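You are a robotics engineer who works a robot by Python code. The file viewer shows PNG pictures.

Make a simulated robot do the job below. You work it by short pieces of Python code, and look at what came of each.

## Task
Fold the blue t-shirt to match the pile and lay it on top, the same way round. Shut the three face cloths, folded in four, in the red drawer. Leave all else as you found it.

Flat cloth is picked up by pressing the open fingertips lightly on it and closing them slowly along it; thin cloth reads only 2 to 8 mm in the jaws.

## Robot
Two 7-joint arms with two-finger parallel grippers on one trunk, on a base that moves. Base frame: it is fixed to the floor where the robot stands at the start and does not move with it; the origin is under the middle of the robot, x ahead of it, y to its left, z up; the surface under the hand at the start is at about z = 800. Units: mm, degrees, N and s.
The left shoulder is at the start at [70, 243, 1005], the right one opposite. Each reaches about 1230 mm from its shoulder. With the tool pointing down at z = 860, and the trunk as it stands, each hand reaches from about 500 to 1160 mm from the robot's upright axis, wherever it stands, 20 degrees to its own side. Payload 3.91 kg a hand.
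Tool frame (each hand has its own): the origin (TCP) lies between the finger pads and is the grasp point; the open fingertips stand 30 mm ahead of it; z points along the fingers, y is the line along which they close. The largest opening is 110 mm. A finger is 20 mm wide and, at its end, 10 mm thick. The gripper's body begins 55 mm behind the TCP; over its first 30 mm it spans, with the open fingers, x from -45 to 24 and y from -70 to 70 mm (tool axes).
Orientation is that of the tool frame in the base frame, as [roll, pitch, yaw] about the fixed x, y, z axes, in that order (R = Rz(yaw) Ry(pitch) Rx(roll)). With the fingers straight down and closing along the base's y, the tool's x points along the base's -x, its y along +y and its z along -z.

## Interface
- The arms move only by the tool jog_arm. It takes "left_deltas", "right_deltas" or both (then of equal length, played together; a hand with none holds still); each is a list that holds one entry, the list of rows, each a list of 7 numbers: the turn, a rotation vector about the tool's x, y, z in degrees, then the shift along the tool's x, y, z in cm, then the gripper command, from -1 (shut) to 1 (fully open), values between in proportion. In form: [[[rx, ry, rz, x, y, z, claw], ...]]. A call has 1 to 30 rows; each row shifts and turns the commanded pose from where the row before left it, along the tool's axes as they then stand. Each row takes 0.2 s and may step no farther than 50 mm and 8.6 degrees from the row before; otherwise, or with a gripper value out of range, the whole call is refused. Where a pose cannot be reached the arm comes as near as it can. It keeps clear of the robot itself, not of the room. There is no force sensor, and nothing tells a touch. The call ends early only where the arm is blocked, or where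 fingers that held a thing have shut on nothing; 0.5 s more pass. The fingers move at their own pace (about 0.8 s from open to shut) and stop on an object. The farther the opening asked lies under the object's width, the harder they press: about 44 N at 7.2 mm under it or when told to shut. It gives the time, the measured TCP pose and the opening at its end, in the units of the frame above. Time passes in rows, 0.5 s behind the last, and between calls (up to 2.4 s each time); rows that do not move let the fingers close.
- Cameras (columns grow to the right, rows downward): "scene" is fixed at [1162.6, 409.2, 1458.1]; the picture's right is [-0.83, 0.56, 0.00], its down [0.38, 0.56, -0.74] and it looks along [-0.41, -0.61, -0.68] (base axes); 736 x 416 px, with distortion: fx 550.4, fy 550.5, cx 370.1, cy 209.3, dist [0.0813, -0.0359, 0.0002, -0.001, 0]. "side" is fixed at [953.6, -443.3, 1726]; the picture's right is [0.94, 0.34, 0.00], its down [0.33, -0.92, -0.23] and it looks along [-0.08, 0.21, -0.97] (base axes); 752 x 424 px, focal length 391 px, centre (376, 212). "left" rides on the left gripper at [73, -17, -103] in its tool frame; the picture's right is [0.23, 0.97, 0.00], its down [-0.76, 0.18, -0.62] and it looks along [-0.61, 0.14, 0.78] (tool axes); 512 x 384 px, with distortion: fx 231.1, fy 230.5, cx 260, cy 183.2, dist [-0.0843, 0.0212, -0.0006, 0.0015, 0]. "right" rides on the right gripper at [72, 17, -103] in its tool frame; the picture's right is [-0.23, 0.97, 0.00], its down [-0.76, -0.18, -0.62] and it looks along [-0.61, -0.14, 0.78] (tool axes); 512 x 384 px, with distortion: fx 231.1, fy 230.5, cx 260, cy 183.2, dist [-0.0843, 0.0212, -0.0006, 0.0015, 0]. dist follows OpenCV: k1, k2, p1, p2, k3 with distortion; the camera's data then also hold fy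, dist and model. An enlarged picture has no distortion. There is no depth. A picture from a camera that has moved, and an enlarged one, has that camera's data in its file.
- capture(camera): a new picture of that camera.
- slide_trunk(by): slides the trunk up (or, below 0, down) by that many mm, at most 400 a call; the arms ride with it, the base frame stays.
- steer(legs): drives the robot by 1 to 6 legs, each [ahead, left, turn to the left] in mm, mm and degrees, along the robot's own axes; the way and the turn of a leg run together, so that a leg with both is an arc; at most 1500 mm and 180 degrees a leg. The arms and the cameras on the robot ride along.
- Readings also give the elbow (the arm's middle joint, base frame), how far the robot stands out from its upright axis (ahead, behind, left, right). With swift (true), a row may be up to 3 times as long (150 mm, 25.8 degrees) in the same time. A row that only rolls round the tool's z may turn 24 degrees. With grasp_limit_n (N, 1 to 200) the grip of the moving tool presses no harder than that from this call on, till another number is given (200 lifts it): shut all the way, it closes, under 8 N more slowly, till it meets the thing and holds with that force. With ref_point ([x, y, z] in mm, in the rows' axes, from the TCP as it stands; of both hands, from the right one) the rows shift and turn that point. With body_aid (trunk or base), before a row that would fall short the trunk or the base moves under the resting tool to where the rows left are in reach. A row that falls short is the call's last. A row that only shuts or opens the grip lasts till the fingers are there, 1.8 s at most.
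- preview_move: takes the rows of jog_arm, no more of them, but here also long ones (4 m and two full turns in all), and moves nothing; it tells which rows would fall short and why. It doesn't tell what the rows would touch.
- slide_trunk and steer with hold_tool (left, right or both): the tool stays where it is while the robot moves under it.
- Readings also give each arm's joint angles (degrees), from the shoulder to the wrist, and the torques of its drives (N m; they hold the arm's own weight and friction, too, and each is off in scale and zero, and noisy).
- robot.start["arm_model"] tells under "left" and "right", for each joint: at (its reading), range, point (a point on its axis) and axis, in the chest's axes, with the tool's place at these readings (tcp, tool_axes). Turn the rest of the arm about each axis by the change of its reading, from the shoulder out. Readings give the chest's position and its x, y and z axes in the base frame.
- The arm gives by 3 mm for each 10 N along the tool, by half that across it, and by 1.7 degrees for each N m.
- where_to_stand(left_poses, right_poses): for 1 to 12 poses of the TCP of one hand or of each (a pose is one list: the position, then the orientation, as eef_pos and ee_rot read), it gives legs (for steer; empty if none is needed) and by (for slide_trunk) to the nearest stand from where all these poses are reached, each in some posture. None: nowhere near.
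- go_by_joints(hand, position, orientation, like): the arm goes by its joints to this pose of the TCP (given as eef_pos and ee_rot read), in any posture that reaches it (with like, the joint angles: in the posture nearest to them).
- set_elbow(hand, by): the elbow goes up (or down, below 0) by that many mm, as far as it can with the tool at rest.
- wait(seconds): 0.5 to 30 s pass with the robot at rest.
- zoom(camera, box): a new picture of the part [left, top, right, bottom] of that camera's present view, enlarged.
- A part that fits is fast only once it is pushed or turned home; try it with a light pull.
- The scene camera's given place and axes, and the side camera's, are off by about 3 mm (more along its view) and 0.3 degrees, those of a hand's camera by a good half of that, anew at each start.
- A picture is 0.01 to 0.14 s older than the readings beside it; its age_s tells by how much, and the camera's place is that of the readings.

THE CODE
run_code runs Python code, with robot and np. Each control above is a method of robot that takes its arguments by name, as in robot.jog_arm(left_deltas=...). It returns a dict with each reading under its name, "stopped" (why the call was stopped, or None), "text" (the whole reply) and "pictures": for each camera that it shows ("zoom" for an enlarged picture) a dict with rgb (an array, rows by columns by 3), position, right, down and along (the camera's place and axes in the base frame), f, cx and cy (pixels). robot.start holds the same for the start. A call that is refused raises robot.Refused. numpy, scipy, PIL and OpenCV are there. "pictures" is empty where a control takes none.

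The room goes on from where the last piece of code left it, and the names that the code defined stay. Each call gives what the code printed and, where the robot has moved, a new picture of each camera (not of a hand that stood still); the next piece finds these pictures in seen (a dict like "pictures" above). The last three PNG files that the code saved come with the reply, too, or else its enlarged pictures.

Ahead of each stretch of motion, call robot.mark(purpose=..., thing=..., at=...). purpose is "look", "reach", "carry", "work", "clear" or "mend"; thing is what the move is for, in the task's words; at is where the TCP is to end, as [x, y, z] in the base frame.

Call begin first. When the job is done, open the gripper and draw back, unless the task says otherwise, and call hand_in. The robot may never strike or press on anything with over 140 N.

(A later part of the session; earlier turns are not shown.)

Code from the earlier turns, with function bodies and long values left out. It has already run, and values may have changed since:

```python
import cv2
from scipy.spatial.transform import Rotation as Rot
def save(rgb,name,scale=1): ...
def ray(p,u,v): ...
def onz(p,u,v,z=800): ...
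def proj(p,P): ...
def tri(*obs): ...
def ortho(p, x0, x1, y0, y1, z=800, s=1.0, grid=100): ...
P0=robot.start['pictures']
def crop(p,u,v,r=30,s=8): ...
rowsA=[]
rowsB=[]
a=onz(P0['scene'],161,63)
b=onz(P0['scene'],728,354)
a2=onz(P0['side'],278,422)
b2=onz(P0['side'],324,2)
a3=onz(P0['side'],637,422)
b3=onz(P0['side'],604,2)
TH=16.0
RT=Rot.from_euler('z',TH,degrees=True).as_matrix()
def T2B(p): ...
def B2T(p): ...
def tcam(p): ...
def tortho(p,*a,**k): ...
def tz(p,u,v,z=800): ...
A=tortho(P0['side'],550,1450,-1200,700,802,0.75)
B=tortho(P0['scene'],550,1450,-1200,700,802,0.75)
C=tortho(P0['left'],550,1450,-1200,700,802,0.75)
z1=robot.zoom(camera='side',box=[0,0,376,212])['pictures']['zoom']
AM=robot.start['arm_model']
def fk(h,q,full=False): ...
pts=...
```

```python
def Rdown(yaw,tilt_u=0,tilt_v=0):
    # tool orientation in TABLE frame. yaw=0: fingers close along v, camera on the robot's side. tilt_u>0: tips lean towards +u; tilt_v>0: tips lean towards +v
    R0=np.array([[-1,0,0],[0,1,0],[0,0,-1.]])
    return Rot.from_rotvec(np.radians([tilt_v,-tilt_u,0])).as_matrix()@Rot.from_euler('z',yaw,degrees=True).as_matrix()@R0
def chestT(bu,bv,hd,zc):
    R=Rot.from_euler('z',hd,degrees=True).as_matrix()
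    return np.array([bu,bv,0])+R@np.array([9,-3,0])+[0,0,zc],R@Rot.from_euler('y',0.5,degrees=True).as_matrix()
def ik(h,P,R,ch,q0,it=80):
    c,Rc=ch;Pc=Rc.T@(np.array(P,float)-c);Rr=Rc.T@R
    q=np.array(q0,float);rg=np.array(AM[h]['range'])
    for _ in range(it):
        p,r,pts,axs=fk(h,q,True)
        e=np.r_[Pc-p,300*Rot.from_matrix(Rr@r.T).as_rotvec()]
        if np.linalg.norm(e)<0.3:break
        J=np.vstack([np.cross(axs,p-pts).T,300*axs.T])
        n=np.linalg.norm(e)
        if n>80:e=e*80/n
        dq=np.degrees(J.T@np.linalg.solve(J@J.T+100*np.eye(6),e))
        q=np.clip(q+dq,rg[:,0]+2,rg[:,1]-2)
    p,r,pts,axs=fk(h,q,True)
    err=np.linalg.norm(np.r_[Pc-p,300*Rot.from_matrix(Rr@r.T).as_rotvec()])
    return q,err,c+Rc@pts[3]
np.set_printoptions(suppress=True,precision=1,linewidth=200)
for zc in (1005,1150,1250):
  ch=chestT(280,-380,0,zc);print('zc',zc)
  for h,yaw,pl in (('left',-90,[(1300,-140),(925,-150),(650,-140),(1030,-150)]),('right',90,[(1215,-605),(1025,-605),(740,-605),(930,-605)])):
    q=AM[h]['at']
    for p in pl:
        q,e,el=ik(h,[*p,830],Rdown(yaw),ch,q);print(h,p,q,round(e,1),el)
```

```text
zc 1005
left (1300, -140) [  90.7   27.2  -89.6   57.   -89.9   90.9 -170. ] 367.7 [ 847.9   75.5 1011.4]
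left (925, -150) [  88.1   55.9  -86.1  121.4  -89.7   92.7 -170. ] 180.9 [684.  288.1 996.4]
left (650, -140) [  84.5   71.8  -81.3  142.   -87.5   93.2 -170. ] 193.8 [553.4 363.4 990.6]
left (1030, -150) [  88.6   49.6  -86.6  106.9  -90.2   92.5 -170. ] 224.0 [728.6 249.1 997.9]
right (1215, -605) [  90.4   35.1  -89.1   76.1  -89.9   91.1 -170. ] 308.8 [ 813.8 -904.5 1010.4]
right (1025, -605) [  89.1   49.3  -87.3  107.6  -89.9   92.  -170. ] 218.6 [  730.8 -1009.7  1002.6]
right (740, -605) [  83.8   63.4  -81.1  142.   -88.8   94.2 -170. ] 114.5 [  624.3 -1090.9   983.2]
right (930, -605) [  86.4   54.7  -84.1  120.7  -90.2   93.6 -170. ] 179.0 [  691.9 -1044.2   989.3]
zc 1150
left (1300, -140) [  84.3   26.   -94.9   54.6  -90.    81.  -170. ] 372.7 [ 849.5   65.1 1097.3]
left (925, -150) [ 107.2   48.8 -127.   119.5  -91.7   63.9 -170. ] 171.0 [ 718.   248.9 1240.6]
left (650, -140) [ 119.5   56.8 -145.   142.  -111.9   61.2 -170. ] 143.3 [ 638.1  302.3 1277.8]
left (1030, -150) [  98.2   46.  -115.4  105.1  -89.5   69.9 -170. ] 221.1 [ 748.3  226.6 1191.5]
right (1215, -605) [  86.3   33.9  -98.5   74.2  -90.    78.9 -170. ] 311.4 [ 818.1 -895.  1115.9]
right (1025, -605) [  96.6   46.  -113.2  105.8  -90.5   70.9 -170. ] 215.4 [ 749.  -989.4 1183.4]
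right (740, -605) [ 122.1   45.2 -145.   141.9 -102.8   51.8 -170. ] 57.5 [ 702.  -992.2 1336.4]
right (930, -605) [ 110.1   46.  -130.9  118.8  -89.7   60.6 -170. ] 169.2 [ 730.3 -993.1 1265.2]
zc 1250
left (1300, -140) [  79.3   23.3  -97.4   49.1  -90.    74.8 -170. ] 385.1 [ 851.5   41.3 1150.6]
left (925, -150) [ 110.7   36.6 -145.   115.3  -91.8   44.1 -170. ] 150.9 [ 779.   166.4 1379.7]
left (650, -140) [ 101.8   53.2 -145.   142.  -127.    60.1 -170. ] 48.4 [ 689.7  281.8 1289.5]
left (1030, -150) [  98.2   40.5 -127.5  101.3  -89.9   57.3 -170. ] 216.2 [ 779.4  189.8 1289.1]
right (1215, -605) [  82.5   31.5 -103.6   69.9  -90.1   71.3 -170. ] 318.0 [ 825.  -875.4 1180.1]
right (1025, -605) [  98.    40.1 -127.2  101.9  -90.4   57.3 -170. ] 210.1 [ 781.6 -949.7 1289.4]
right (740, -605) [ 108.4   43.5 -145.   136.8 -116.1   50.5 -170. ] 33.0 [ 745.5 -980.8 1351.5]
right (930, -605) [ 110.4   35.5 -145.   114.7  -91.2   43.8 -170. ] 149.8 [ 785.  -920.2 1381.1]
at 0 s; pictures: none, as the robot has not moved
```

```python
for bu in (220,280):
 for zc in (1005,1150,1250):
  ch=chestT(bu,-380,0,zc);print('bu',bu,'zc',zc)
  for h,yaw,pl in (('left',90,[(1300,-140),(925,-150),(650,-140),(1030,-150)]),('right',-90,[(1215,-605),(1025,-605),(740,-605),(930,-605)])):
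    q=AM[h]['at']
    for p in pl:
        q,e,el=ik(h,[*p,830],Rdown(yaw),ch,q);print(h,p,q,round(e,1),el)
print(robot.where_to_stand(left_poses=[[*T2B([1300,-140,830]),180,0,-74],[*T2B([650,-140,830]),180,0,-74]],right_poses=[[*T2B([1215,-605,830]),180,0,106],[*T2B([740,-605,830]),180,0,106]]))
```

```text
bu 220 zc 1005
left (1300, -140) [ 93.2  17.5 -97.9  37.  -82.7  88.3 -70.9] 0.0 [ 816.3  -11.2 1029.6]
left (925, -150) [ 99.1  52.1 -99.8 113.2 -85.9  85.6 -29.5] 0.0 [ 647.8  265.3 1055.9]
left (650, -140) [ 101.7   67.6 -100.2  142.   -87.    86.7  -10. ] 63.0 [ 526.3  347.3 1047. ]
left (1030, -150) [ 98.1  45.2 -99.7  97.9 -84.9  85.5 -38. ] 0.3 [ 693.7  219.4 1056.1]
right (1215, -605) [ 94.1  28.9 -96.4  63.1 -84.7  87.6 -56.1] 0.0 [ 780.4 -852.9 1037.5]
right (1025, -605) [ 96.3  45.1 -97.2  98.6 -85.9  86.6 -37. ] 0.1 [ 695.6 -981.2 1047. ]
right (740, -605) [ 98.6  61.  -97.7 137.2 -87.2  86.8 -14.2] 0.0 [  581.5 -1079.2  1046.2]
right (930, -605) [ 97.3  51.2 -97.5 112.5 -86.5  86.5 -29.1] 0.0 [  655.1 -1022.4  1048.5]
bu 220 zc 1150
left (1300, -140) [ 84.8  15.7 -98.1  33.  -84.8  80.7 -72.7] 0.0 [ 818.1  -28.4 1097.3]
left (925, -150) [  89.6   50.8 -104.1  111.4  -95.7   76.8  -28.7] 0.0 [ 659.5  257.7 1137.9]
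left (650, -140) [  87.8   65.5 -109.3  142.  -108.3   78.9   -8.1] 36.5 [ 545.7  338.6 1127.4]
left (1030, -150) [  89.5   44.  -103.4   96.   -91.8   76.5  -37.7] 0.0 [ 703.9  211.  1138. ]
right (1215, -605) [ 85.8  27.8 -98.   60.9 -88.3  79.5 -56.7] 0.0 [ 784.1 -843.3 1110.3]
right (1025, -605) [  87.5   44.  -100.7   96.8  -93.2   77.9  -36.8] 0.1 [ 703.5 -973.7 1127.1]
right (740, -605) [  87.    59.6 -104.9  134.9 -103.6   78.7  -13.1] 0.0 [  594.1 -1072.   1126.3]
right (930, -605) [  88.2   50.  -102.3  110.7  -96.    77.5  -28.6] 0.0 [  665.1 -1014.8  1131.8]
bu 220 zc 1250
left (1300, -140) [ 78.5  10.1 -97.5  21.4 -85.3  76.  -78.6] 0.0 [ 817.1  -80.1 1137.9]
left (925, -150) [  83.    48.7 -106.8  107.5 -101.6   70.6  -28.5] 0.0 [ 669.3  244.2 1192.6]
left (650, -140) [  78.9   62.6 -113.9  140.  -120.2   73.3   -6.9] 0.0 [ 561.   325.5 1181.1]
left (1030, -150) [  83.7   42.  -106.    92.2  -95.8   70.1  -38. ] 0.0 [ 712.4  196.1 1193.2]
right (1215, -605) [ 79.9  25.4 -98.8  56.  -90.2  74.  -58.7] 0.0 [ 785.6 -822.7 1157.6]
right (1025, -605) [  81.4   42.1 -102.8   93.   -97.6   71.8  -37.2] 0.1 [ 709.8 -959.5 1180.2]
right (740, -605) [  79.3   57.2 -108.9  130.2 -113.3   73.   -12.5] 0.0 [  604.6 -1059.7  1180.1]
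right (930, -605) [  81.9   47.9 -105.3  106.8 -101.8   71.3  -28.5] 0.0 [  673.9 -1001.3  1187.3]
bu 280 zc 1005
left (1300, -140) [ 94.7  26.9 -98.4  56.9 -83.2  87.1 -60.5] 0.0 [ 847.6   73.4 1040.5]
left (925, -150) [  99.8   55.6 -100.   121.4  -86.3   85.6  -24.8] 0.3 [ 682.2  286.6 1055.8]
left (650, -140) [ 102.5   71.9 -100.2  142.   -86.8   87.3   -6.9] 139.1 [ 549.1  364.  1042. ]
left (1030, -150) [  98.9   49.2 -100.   106.8  -85.4   85.3  -33.1] 0.0 [ 727.3  246.9 1057.6]
right (1215, -605) [ 94.9  34.9 -96.7  76.1 -85.1  87.1 -49.2] 0.0 [ 813.3 -903.1 1041.8]
right (1025, -605) [ 96.9  49.1 -97.3 107.6 -86.3  86.5 -31.9] 0.2 [  729.7 -1008.6  1047.7]
right (740, -605) [ 99.   63.5 -97.6 142.  -87.3  86.9  -9.4] 24.8 [  621.8 -1091.3  1045. ]
right (930, -605) [ 97.7  54.7 -97.6 120.7 -86.8  86.5 -24.4] 0.1 [  690.4 -1043.7  1048.1]
bu 280 zc 1150
left (1300, -140) [ 86.2  25.8 -99.3  54.5 -86.5  79.2 -61.3] 0.0 [ 851.6   63.1 1111.1]
left (925, -150) [  89.5   54.2 -104.9  119.4  -97.9   77.   -23.8] 0.0 [ 695.2  279.  1137.3]
left (650, -140) [  86.3   68.9 -111.1  142.  -112.6   80.2   -4.4] 111.8 [ 575.5  353.3 1121.6]
left (1030, -150) [  89.8   48.  -104.   105.1  -93.9   76.4  -32.5] 0.0 [ 738.5  239.1 1139.5]
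right (1215, -605) [ 86.4  33.9 -98.7  74.1 -89.9  78.9 -49.5] 0.0 [ 818.3 -894.8 1116.5]
right (1025, -605) [  87.6   48.  -101.2  105.8  -95.1   77.9  -31.5] 0.2 [  738.5 -1001.3  1128.2]
right (740, -605) [  85.8   61.9 -105.9  141.9 -106.8   79.6   -8.2] 0.0 [  635.1 -1084.   1121. ]
right (930, -605) [  87.9   53.4 -102.9  118.7  -98.2   77.8  -23.6] 0.0 [  701.3 -1036.3  1130.9]
bu 280 zc 1250
left (1300, -140) [ 80.1  23.2 -99.5  49.  -88.2  74.  -63.6] 0.1 [ 853.1   40.  1156.4]
left (925, -150) [  82.4   52.1 -107.7  115.4 -105.    71.   -23.4] 0.0 [ 705.6  266.1 1191.3]
left (650, -140) [  76.1   64.7 -115.8  142.  -126.1   74.9   -2.4] 44.2 [ 599.6  335.9 1171.3]
left (1030, -150) [  83.6   45.9 -106.7  101.2  -99.    70.2  -32.5] 0.0 [ 748.   225.  1194.5]
right (1215, -605) [ 80.4  31.8 -99.8  69.9 -92.7  73.3 -50.9] 0.0 [ 821.2 -877.9 1165.4]
right (1025, -605) [  81.2   46.  -103.5  101.9 -100.5   71.9  -31.7] 0.2 [ 745.6 -988.  1181.5]
right (740, -605) [  77.3   59.5 -110.1  136.8 -117.9   74.2   -7.6] 0.0 [  644.4 -1072.2  1172.4]
right (930, -605) [  81.2   51.2 -106.   114.7 -105.1   71.7  -23.3] 0.0 [  710.6 -1023.4  1185.7]
{'stopped': None, 'text': 'legs: [[525.0, 300.0, 0.0]]\nby: 200.0', 'legs': [[525.0, 300.0, 0.0]], 'by': 200.0, 'pictures': {}}
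at 0 s; pictures: scene, side
```

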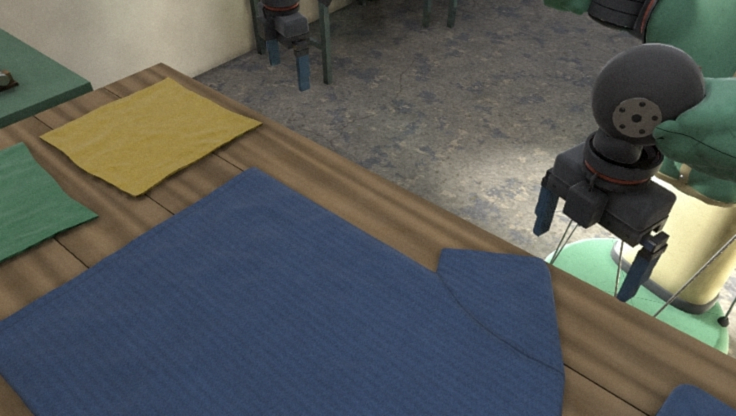

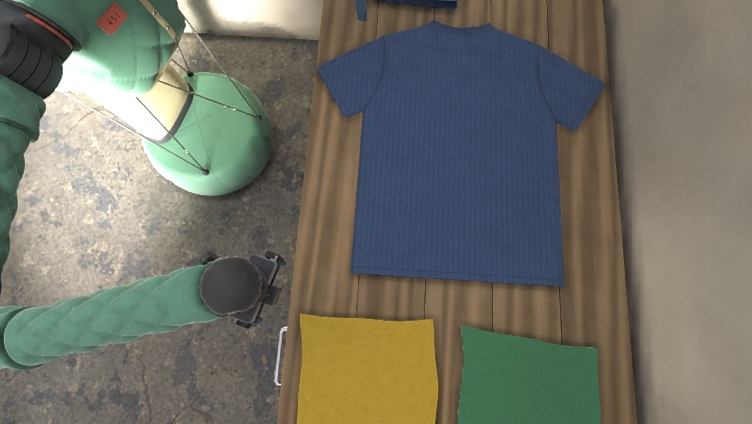

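```python
S={}
def upd(r):
    for k,v in r.items():
        if k not in('pictures','text'): S[k]=v
    return r
def show():
    for h in ('left','right'):
        print(h,'T',B2T(S[h+'_eef_pos']),'rot',S[h+'_ee_rot'],'gap',S[h+'_finger_gap'],'elbowT',B2T(S[h+'_elbow']),'q',S[h+'_joint angles'])
    x,y,hd=S['robot x, y, heading'];print('base T',B2T([x,y,0])[:2],round(hd-TH,1),'chest z',S['chest position'][2],'stopped',S.get('stopped'),'t',S['clock'])
robot.mark(purpose='look',thing='the pile',at=[716,187,1235])
r=upd(robot.slide_trunk(by=230));print(r['text']);show()
```

```text
clock: 3.5
left_eef_pos: [716.8, 187.5, 1234.1]
left_ee_rot: [179.8, -0.1, -180.0]
left_finger_gap: 110.0
left_joint angles: [106.4, 47.0, -89.1, 108.9, -75.5, 98.3, -116.9]
left_joint torques: [29.47, -4.08, 15.89, -5.82, 0.38, -0.05, -0.09]
left_elbow: [450.0, 612.0, 1348.0]
right_eef_pos: [742.7, -493.6, 1169.5]
right_ee_rot: [179.9, -0.1, -180.0]
right_finger_gap: 110.0
right_joint angles: [103.0, 68.3, -92.1, 101.2, -83.5, 98.5, -146.7]
right_joint torques: [34.52, -7.31, 21.59, -3.8, -0.03, 0.13, 0.23]
right_elbow: [298.0, -731.0, 1287.0]
trunk travel left (down, up): [-680.0, 260.0]
robot x, y, heading: [-0.0, 3.5, -0.0]
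stands out: [800.0, 270.0, 690.0, 820.0]
chest position: [11.4, -2.0, 1234.8]
chest axes: [[1.0, 0.0001, -0.0093], [-0.0001, 1.0, 0.0016], [0.0093, -0.0016, 1.0]]
left T [ 740.7  -17.3 1234.1] rot [179.8, -0.1, -180.0] gap 110.0 elbowT [ 601.3  464.3 1348. ] q [106.4, 47.0, -89.1, 108.9, -75.5, 98.3, -116.9]
right T [ 577.9 -679.2 1169.5] rot [179.9, -0.1, -180.0] gap 110.0 elbowT [  85.  -784.8 1287. ] q [103.0, 68.3, -92.1, 101.2, -83.5, 98.5, -146.7]
base T [1.  3.4] -16.0 chest z 1234.8 stopped None t 3.5
at 3 s; pictures: scene, right, left, side
```

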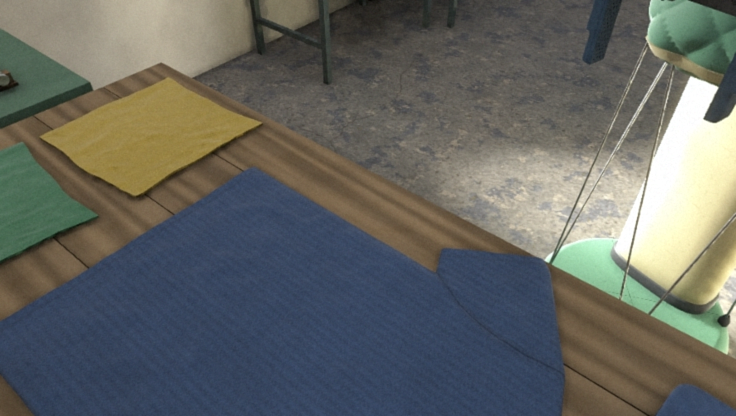

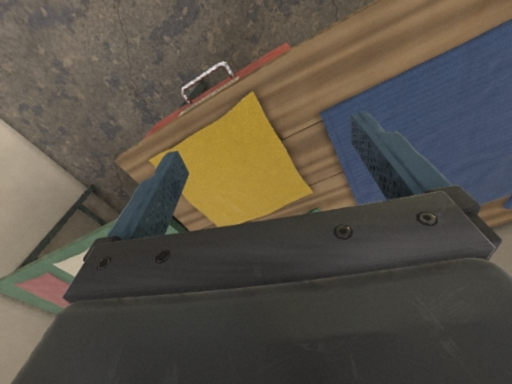

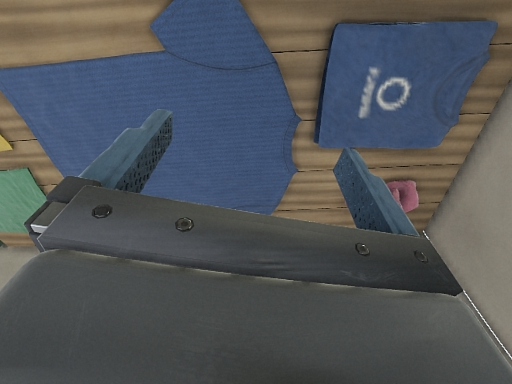

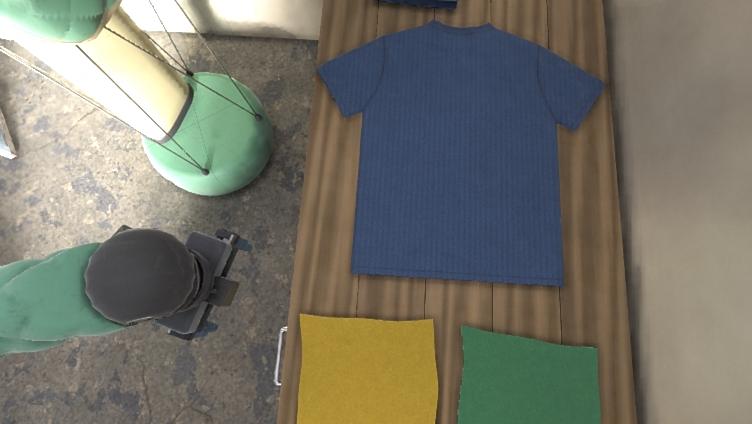

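```python
P1=dict(seen)
zp=robot.zoom(camera='left',box=[300,10,512,169])['pictures']['zoom']
save(zp['rgb'],'a.png',2)
zk=robot.zoom(camera='left',box=[360,160,450,228])['pictures']['zoom']
save(zk['rgb'],'b.png',1.5)
X,e=tri((P0['left'],467,146),(P1['left'],393,93));print(B2T(X),e)
zr=robot.zoom(camera='right',box=[0,200,160,320])['pictures']['zoom']
save(zr['rgb'],'c.png',1.5)
```

```text
[829.1 268.6 838.1] [0.5, 0.5]
at 3 s; pictures: a.png, b.png, c.png
```

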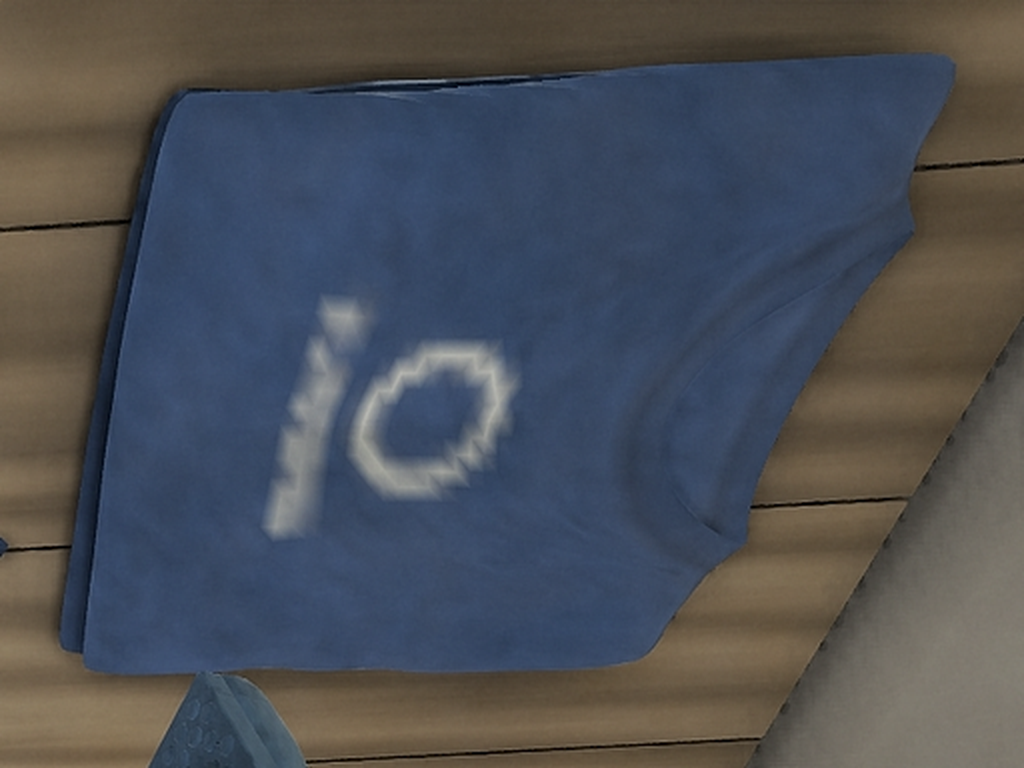

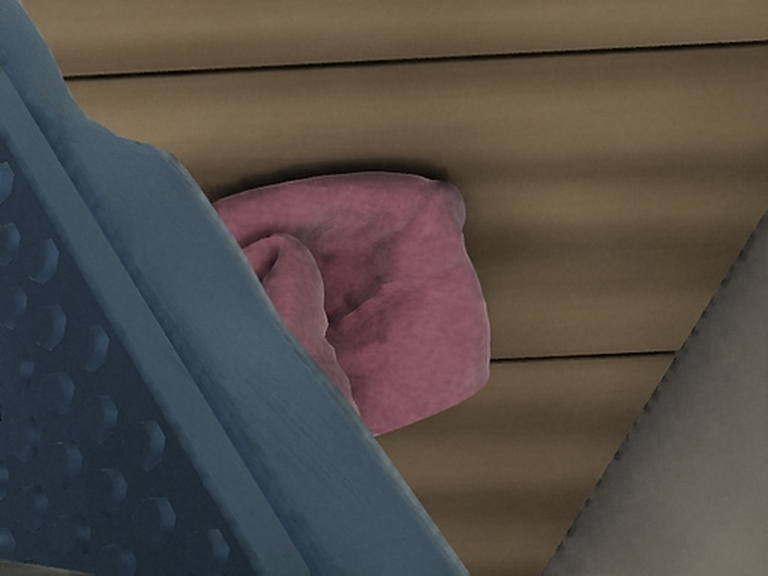

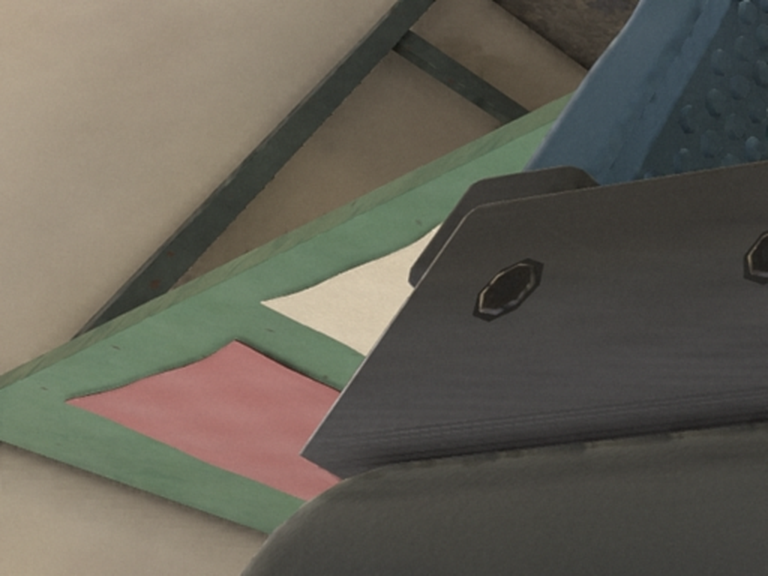

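```python
save(tortho(zp,620,1060,50,570,838,2,50),'a.png')
X,e=tri((P0['right'],9,275.),(P1['right'],55,263));print(B2T(X),e)
save(tortho(P1['right'],500,1500,-2400,-600,830,0.7,100),'b.png')
save(tortho(zk,1000,1400,200,600,810,2,50),'c.png')
```

```text
[  786.8 -1908.5   667.1] [77.4, 77.4]
at 3 s; pictures: a.png, b.png, c.png
```

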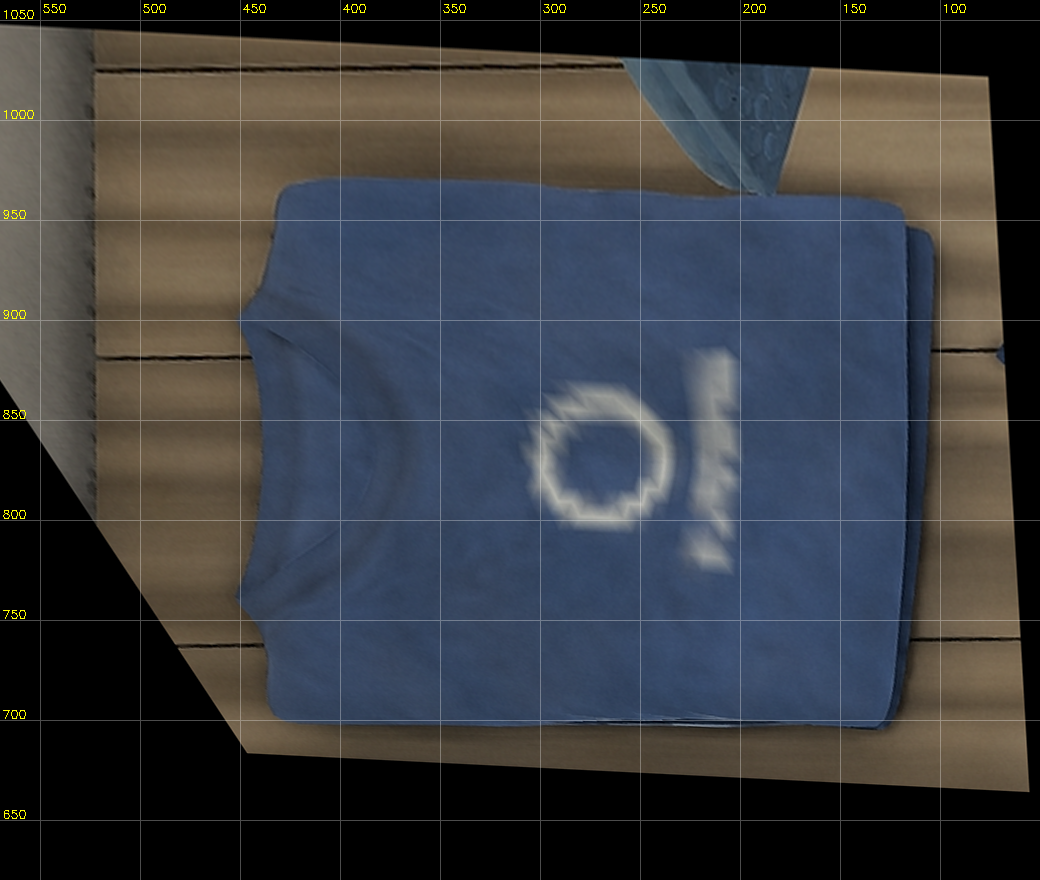

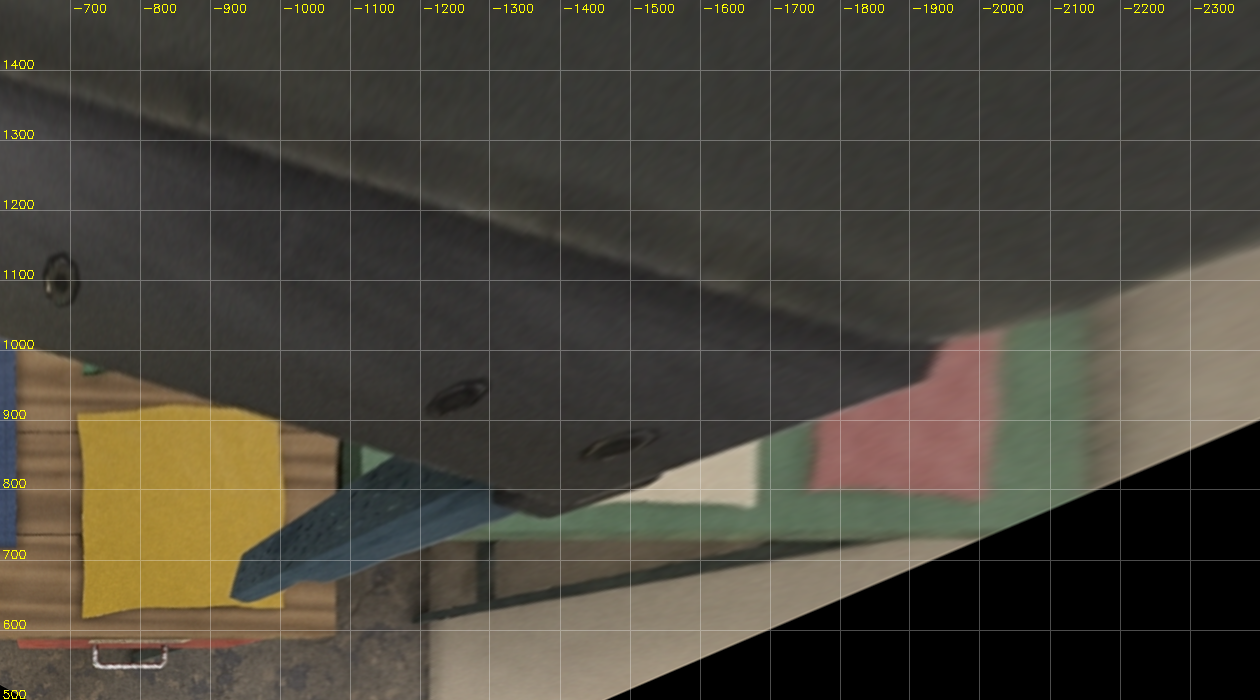

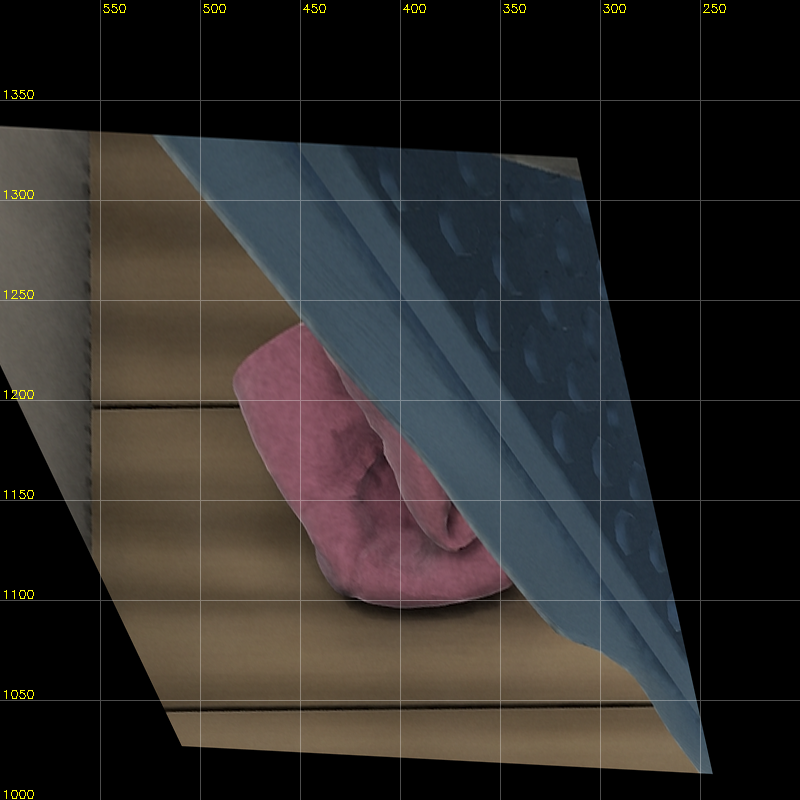

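```python
from scipy.spatial.transform import Slerp
from scipy.interpolate import PchipInterpolator
HS=('left','right')
def meas(h):
    return B2T(S[h+'_eef_pos']),RT.T@Rot.from_euler('xyz',S[h+'_ee_rot'],degrees=True).as_matrix()
GAP={'left':110.,'right':110.}
CMD={}
def sync(hs=HS):
    for h in hs: CMD[h]=meas(h)
def baseT():
    x,y,hd=S['robot x, y, heading'];p=B2T([x,y,0]);return p[0],p[1],hd-TH
def leg_to(u,v,hd,frm=None):
    u0,v0,h0=frm or baseT();th=np.radians(hd-h0)
    d=Rot.from_euler('z',-h0,degrees=True).apply([u-u0,v-v0,0])
    d=Rot.from_euler('z',-th/2).apply(d)/np.sinc(th/2/np.pi)
    return [float(d[0]),float(d[1]),float(hd-h0)]
def drive(u,v,hd,**k):
    r=upd(robot.steer(legs=[leg_to(u,v,hd)],**k));sync();show();return r
def rows_of(h,poses,start=None):
    P,R=start or CMD[h];rows=[]
    for p,r,g in poses:
        rv=np.degrees(Rot.from_matrix(R.T@r).as_rotvec());sh=R.T@(np.array(p)-P)/10
        rows.append([*map(float,rv),*map(float,sh),float(np.clip(2*g/110-1,-1,1))]);P,R=np.array(p,float),r
    return rows
def play(L=None,R=None,preview=False,quiet=False,**k):
    seq={h:x for h,x in (('left',L),('right',R)) if x}
    n=max(len(x) for x in seq.values())
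    for h in seq: seq[h]=list(seq[h])+[seq[h][-1]]*(n-len(seq[h]))
    rows={h:rows_of(h,seq[h]) for h in seq}
    for h in rows:
        a=np.array(rows[h]);ms=np.linalg.norm(a[:,3:6],axis=1).max()*10;mr=np.linalg.norm(a[:,:3],axis=1).max()
        if not k.get('swift'): assert ms<=50 and mr<=8.6,(h,ms,mr)
    if preview:
        assert n<=30,n
        r=robot.preview_move(**{h+'_deltas':[rows[h]] for h in rows});print(n,'rows:',r['text']);return r
    for i in range(0,n,30):
        r=upd(robot.jog_arm(**{h+'_deltas':[rows[h][i:i+30]] for h in rows},**k))
        j=min(i+30,n)-1
        for h in seq: CMD[h]=(np.array(seq[h][j][0],float),seq[h][j][1]);GAP[h]=seq[h][j][2]
        if r['stopped']:
            print('STOPPED',r['stopped']);sync(seq.keys());break
    if not quiet:
        show()
        for h in seq: 
            m=meas(h);print(h,'meas-cmd',m[0]-CMD[h][0],np.degrees(Rot.from_matrix(m[1]@CMD[h][1].T).as_rotvec()),'tq',S[h+'_joint torques'])
    return r
def ease(n,a=0.25):
    t=(np.arange(n)+.5)/n;w=np.minimum(1,np.minimum(t,1-t)/a+0.15);return np.cumsum(w)/w.sum()
def curve(h,keys,start=None):
    # keys: list of (pos, R or None, gap or None); smooth curve through them; returns f(s) and knots
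    P0_,R0_=(start[:2] if start else CMD[h]);g0=start[2] if start else GAP[h]
    Ps=[np.array(P0_,float)];Rs=[R0_];gs=[g0]
    for k in keys:
        k=list(k)+[None,None]
        Ps.append(np.array(k[0],float));Rs.append(Rs[-1] if k[1] is None else k[1]);gs.append(gs[-1] if k[2] is None else k[2])
    d=[max(np.linalg.norm(Ps[i+1]-Ps[i])/45,np.degrees(Rot.from_matrix(Rs[i].T@Rs[i+1]).magnitude())/8,0.3) for i in range(len(keys))]
    return Ps,Rs,gs,np.array(d)
def paths(Lk=None,Rk=None,speed=1.0,n=None,Ls=None,Rs=None):
    cs={h:curve(h,k,s) for h,k,s in (('left',Lk,Ls),('right',Rk,Rs)) if k}
    same=len({len(c[3]) for c in cs.values()})==1
    if same:
        d=np.max([c[3] for c in cs.values()],0);ds={h:d for h in cs}
    else: ds={h:cs[h][3] for h in cs}
    N=n or max(2,int(np.ceil(max(x.sum() for x in ds.values())/speed)))
    while True:
        out={};ok=True
        for h,(Ps,Rr,gs,_) in cs.items():
            t=np.r_[0,np.cumsum(ds[h])]/ds[h].sum();t[-1]=1;s=np.clip(ease(N,min(0.25,2.5/N)),0,1)
            pp=PchipInterpolator(t,np.array(Ps))(s);rr=Slerp(t,Rot.from_matrix(np.array(Rr)))(s).as_matrix();gg=np.interp(s,t,gs)
            out[h]=list(zip(pp,rr,gg))
            a=np.array(rows_of(h,out[h],(Ps[0],Rr[0])))
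            if np.linalg.norm(a[:,3:6],axis=1).max()*10>49*min(1,speed*1.3) or np.linalg.norm(a[:,:3],axis=1).max()>8.5: ok=False
        if ok: return out.get('left'),out.get('right')
        N+=1
def go(Lk=None,Rk=None,speed=1.0,n=None,**k):
    L,R=paths(Lk,Rk,speed,n);return play(L,R,**k)
robot.mark(purpose='reach',thing='the blue t-shirt',at=T2B([950,-196,1234]).tolist())
r=drive(235,-380,0)
```

```text
left T [ 946.6 -191.8 1234.9] rot [179.8, -0.1, -164.3] gap 110.0 elbowT [ 683.2  234.8 1349. ] q [106.5, 47.0, -89.1, 109.0, -75.4, 98.4, -116.8]
right T [ 968.4 -872.2 1170.2] rot [179.9, -0.1, -164.4] gap 110.0 elbowT [  522.8 -1108.   1287. ] q [103.1, 68.4, -92.1, 101.3, -83.5, 98.5, -146.6]
base T [ 230.8 -376.6] -0.2 chest z 1234.9 stopped None t 7.5
at 8 s; pictures: scene, right, left, side
```

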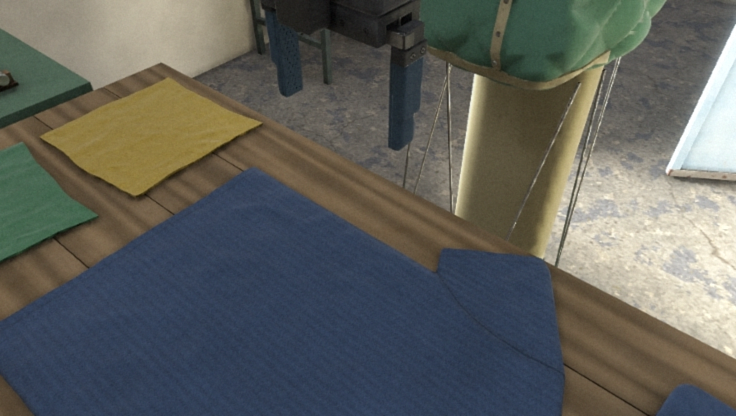

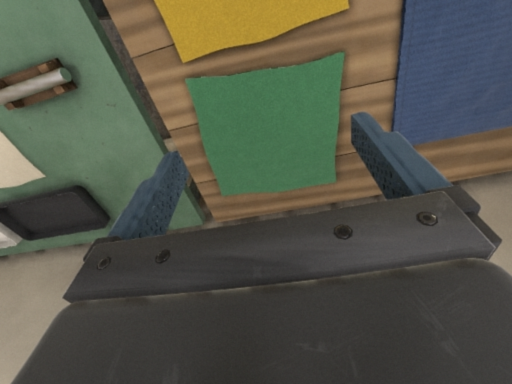

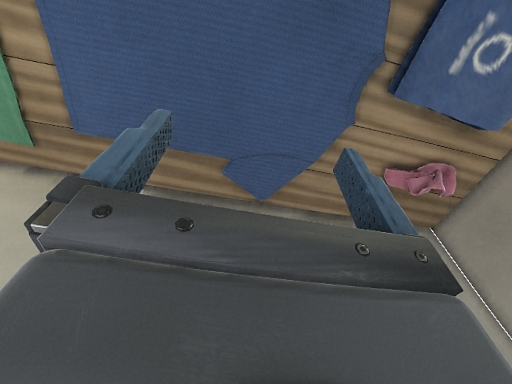

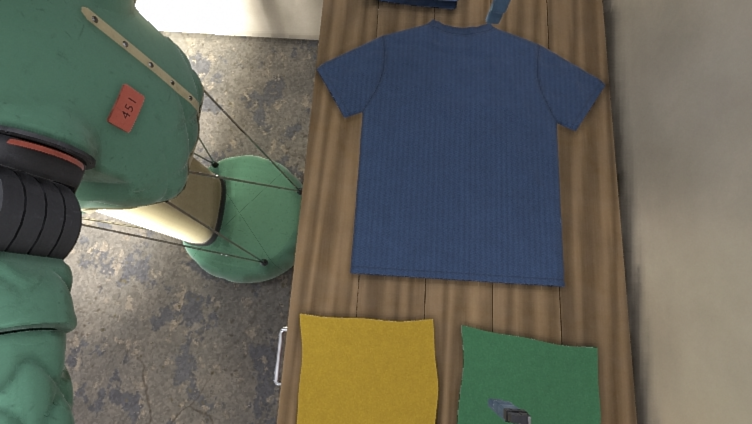

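```python
P2=dict(seen)
zk=robot.zoom(camera='left',box=[375,148,465,216])['pictures']['zoom']
save(zk['rgb'],'a.png',2)
zr=robot.zoom(camera='right',box=[0,50,160,260])['pictures']['zoom']
save(zr['rgb'],'b.png',2)
A=tortho(P2['left'],800,1420,-700,600,802,1);B=tortho(P2['right'],800,1420,-1700,-400,802,1)
save(np.vstack([A,B]),'c.png')
```

```text
at 8 s; pictures: a.png, b.png, c.png
```

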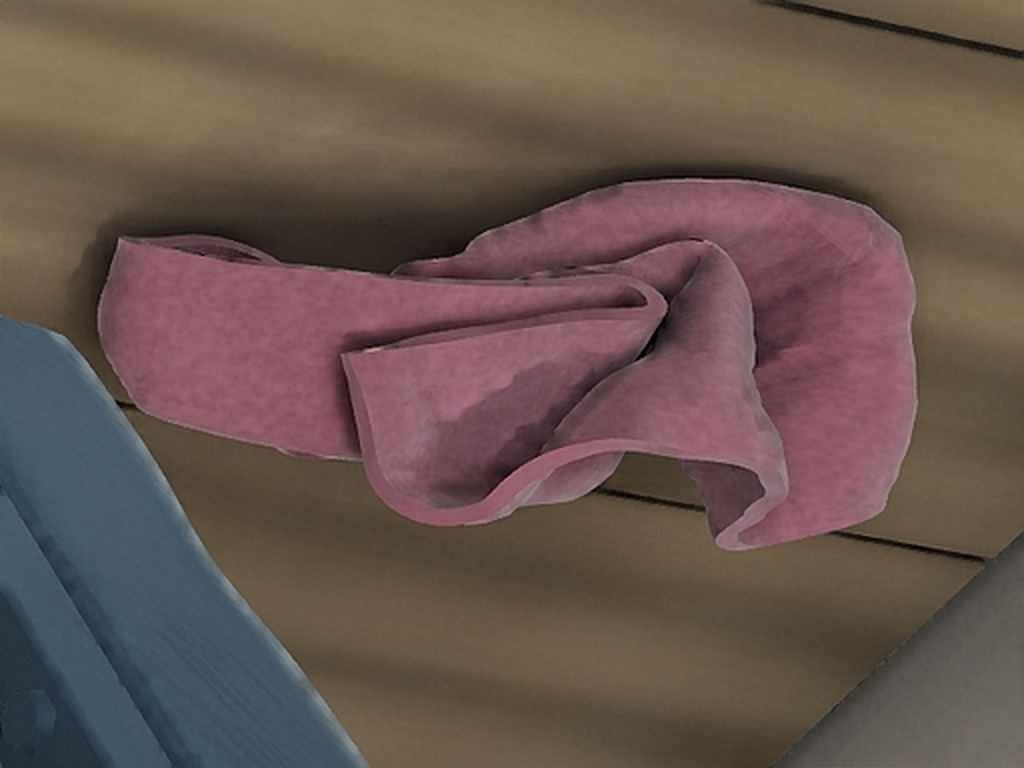

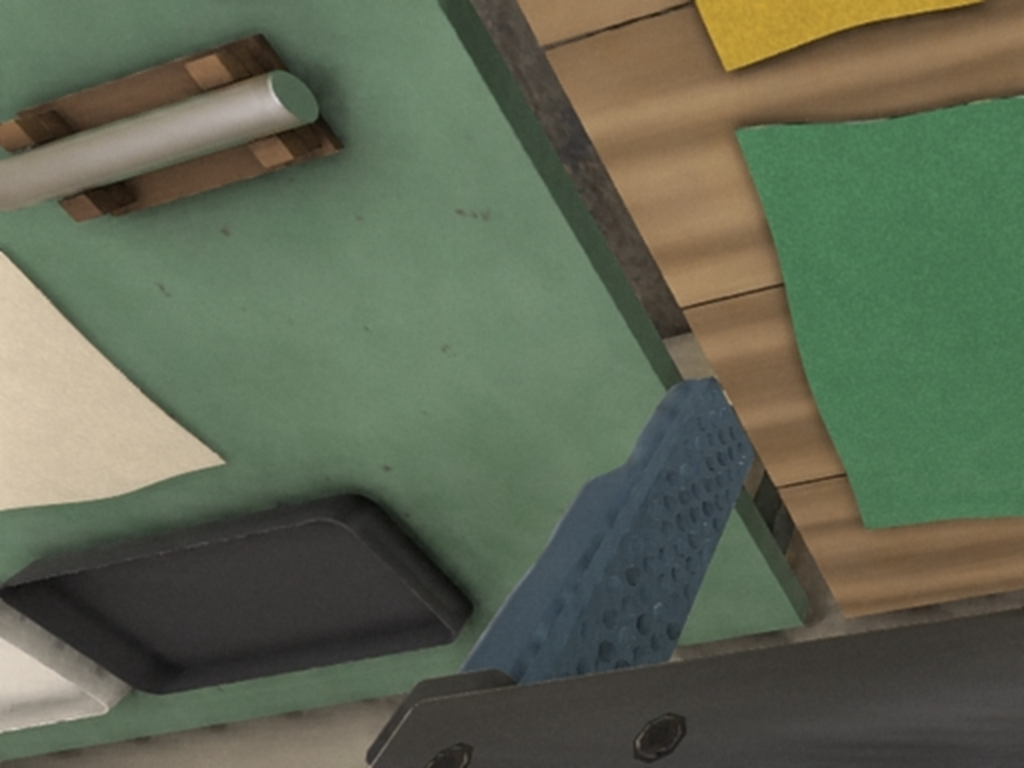

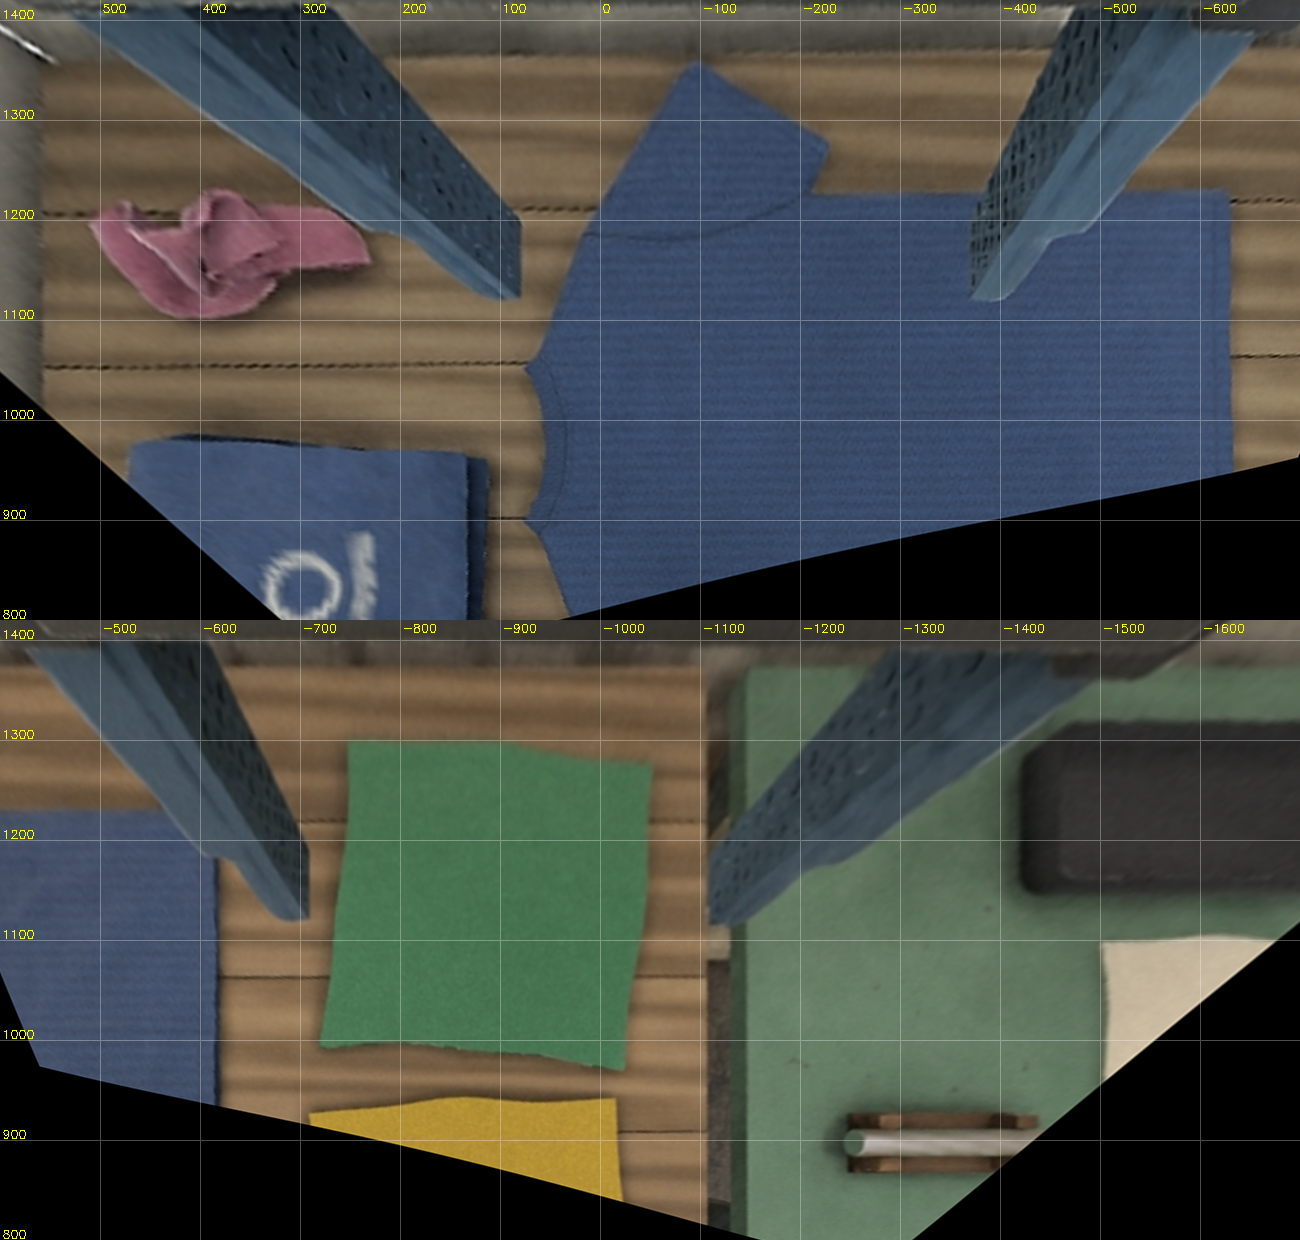

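```python
zs=robot.zoom(camera='side',box=[300,40,420,130])['pictures']['zoom']
zh=robot.zoom(camera='side',box=[320,230,440,320])['pictures']['zoom']
save(np.hstack([tortho(zs,570,830,-260,40,802,2,20),tortho(zh,660,920,-700,-500,802,2,20)]),'a.png')
RL=Rdown(90);RR=Rdown(-90)
L,R=paths([([640,-105,900],RL,40),([632,-105,829],RL,40)],[([760,-605,900],RR,40),([756,-605,829],RR,40)])
play(L,R,preview=True)
ch=chestT(231,-376.6,0,1235)
print(ik('left',[632,-105,829],RL,ch,S['left_joint angles']))
```

```text
16 rows: left hand would fall short: row 10, 11, 12, 13 (row 10: joint 4 at its end (1 is at the shoulder); short by 35.0 mm and 7.0 degrees; another posture of the arm reaches the last pose; with body_aid the robot looks for a place from which the rows are in reach)
(array([  77.5,   69.2, -112.6,  142. , -121.2,   74.4,  -10.1]), np.float64(19.001746712864687), array([ 516.9,  357.8, 1172.1]))
at 8 s; pictures: scene, side, a.png
```

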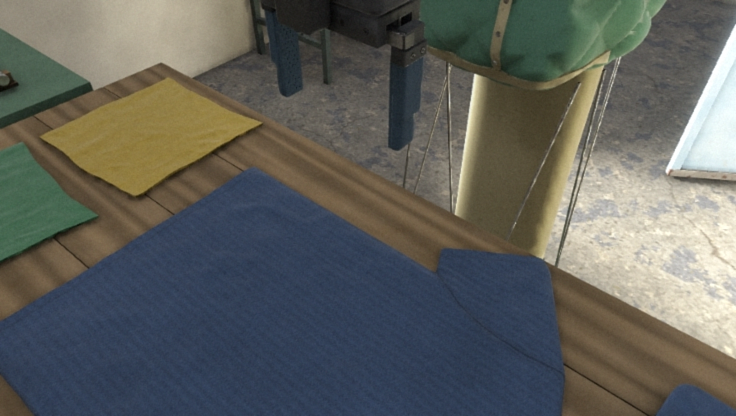

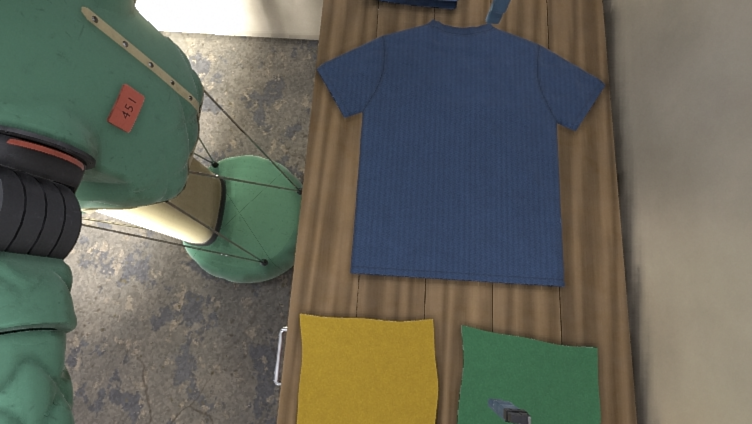

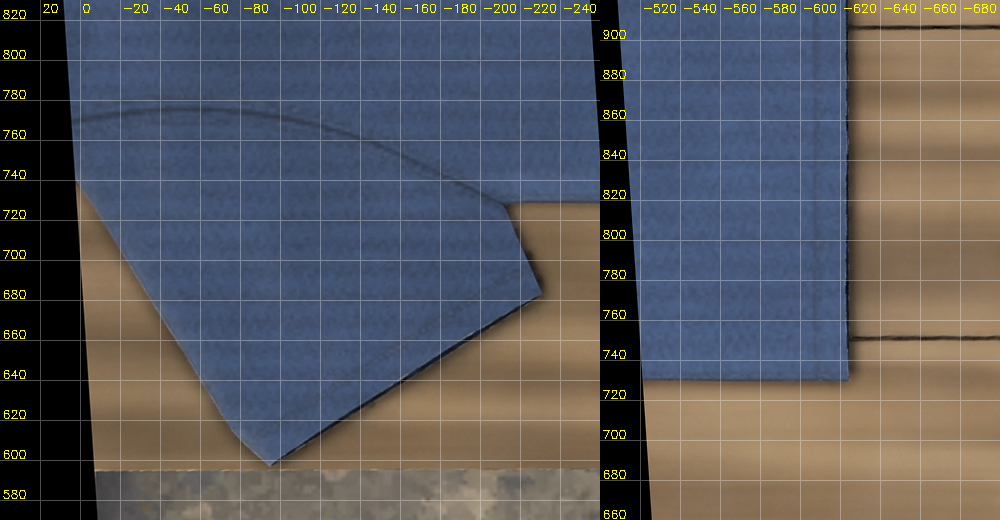

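```python
robot.mark(purpose='reach',thing='the blue t-shirt, near sleeve and hem corner',at=T2B([632,-105,850]).tolist())
upd(robot.slide_trunk(by=70));sync()
L,R=paths([([660,-108,930],RL,40),([632,-105,850],RL,40)],[([775,-615,930],RR,40),([754,-603,850],RR,40)])
r=play(L,R,preview=True)
if 'short' not in r['text']: play(L,R)
```

```text
15 rows: every row is in reach
left T [ 631.  -104.3  851.8] rot [179.8, 0.1, -74.1] gap 40.9 elbowT [ 527.8  353.2 1223. ] q [73.4, 67.5, -114.5, 141.4, -126.9, 71.8, -8.3]
right T [ 753.3 -602.1  851.8] rot [180.0, 0.0, 106.0] gap 40.9 elbowT [  606.3 -1052.9  1213. ] q [75.4, 57.0, -107.9, 128.8, -116.5, 72.3, -13.1]
base T [ 230.8 -376.5] -0.2 chest z 1304.7 stopped None t 12.9
left meas-cmd [-1.   0.7  1.8] [ 0.1  0.2 -0.1] tq [14.85, 5.34, 7.86, 11.01, 0.28, -0.02, -0.36]
right meas-cmd [-0.7  0.9  1.8] [ 0. -0. -0.] tq [32.45, 5.49, 17.15, 4.12, -0.11, 0.04, 0.08]
at 13 s; pictures: scene, right, left, side
```

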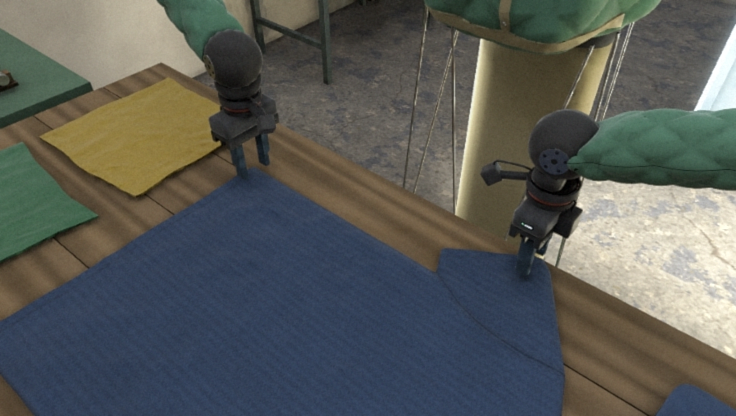

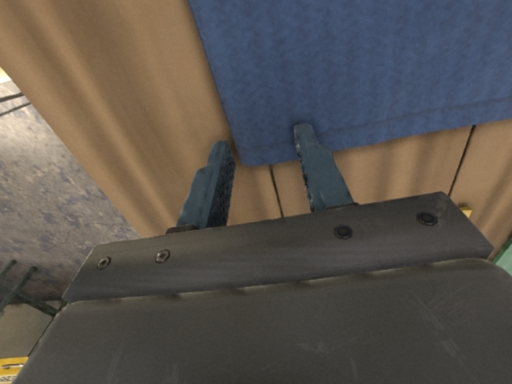

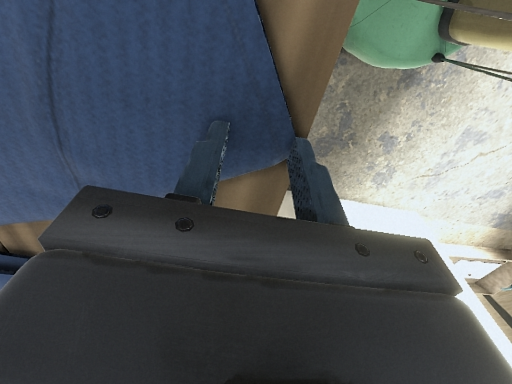

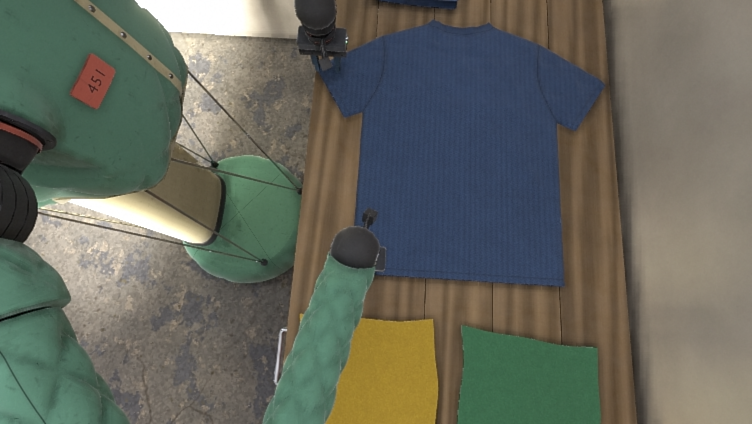

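```python
print(tz(seen['right'],244,166,802),tz(seen['left'],294,150,802))
save(np.hstack([tortho(seen['left'],560,760,-200,0,802,3,20),tortho(seen['right'],660,860,-700,-500,802,3,20)]),'a.png')
go([([632,-105,828],RL,40)],[([754,-604,828],RR,40)],n=5)
```

```text
[ 732.4 -628.2  802. ] [603.1 -95.5 802. ]
left T [ 631.3 -104.1  832.3] rot [179.8, -0.4, -74.1] gap 40.9 elbowT [ 529.2  350.7 1214. ] q [71.5, 67.0, -114.8, 139.7, -128.5, 70.1, -8.5]
right T [ 753.1 -602.7  832.2] rot [179.6, 0.0, 106.1] gap 40.0 elbowT [  606.8 -1051.   1202. ] q [73.7, 56.5, -108.2, 127.5, -118.5, 71.1, -13.0]
base T [ 230.8 -376.5] -0.2 chest z 1304.8 stopped None t 14.9
left meas-cmd [-0.7  0.9  4.3] [-0.4  0.2 -0.1] tq [12.92, 4.49, 4.9, 6.29, 0.24, 0.51, -0.23]
right meas-cmd [-0.9  1.3  4.2] [ 0.  -0.4  0.1] tq [29.3, 4.98, 14.25, 1.65, -0.11, 0.18, 0.08]
at 15 s; pictures: scene, right, left, side, a.png
```

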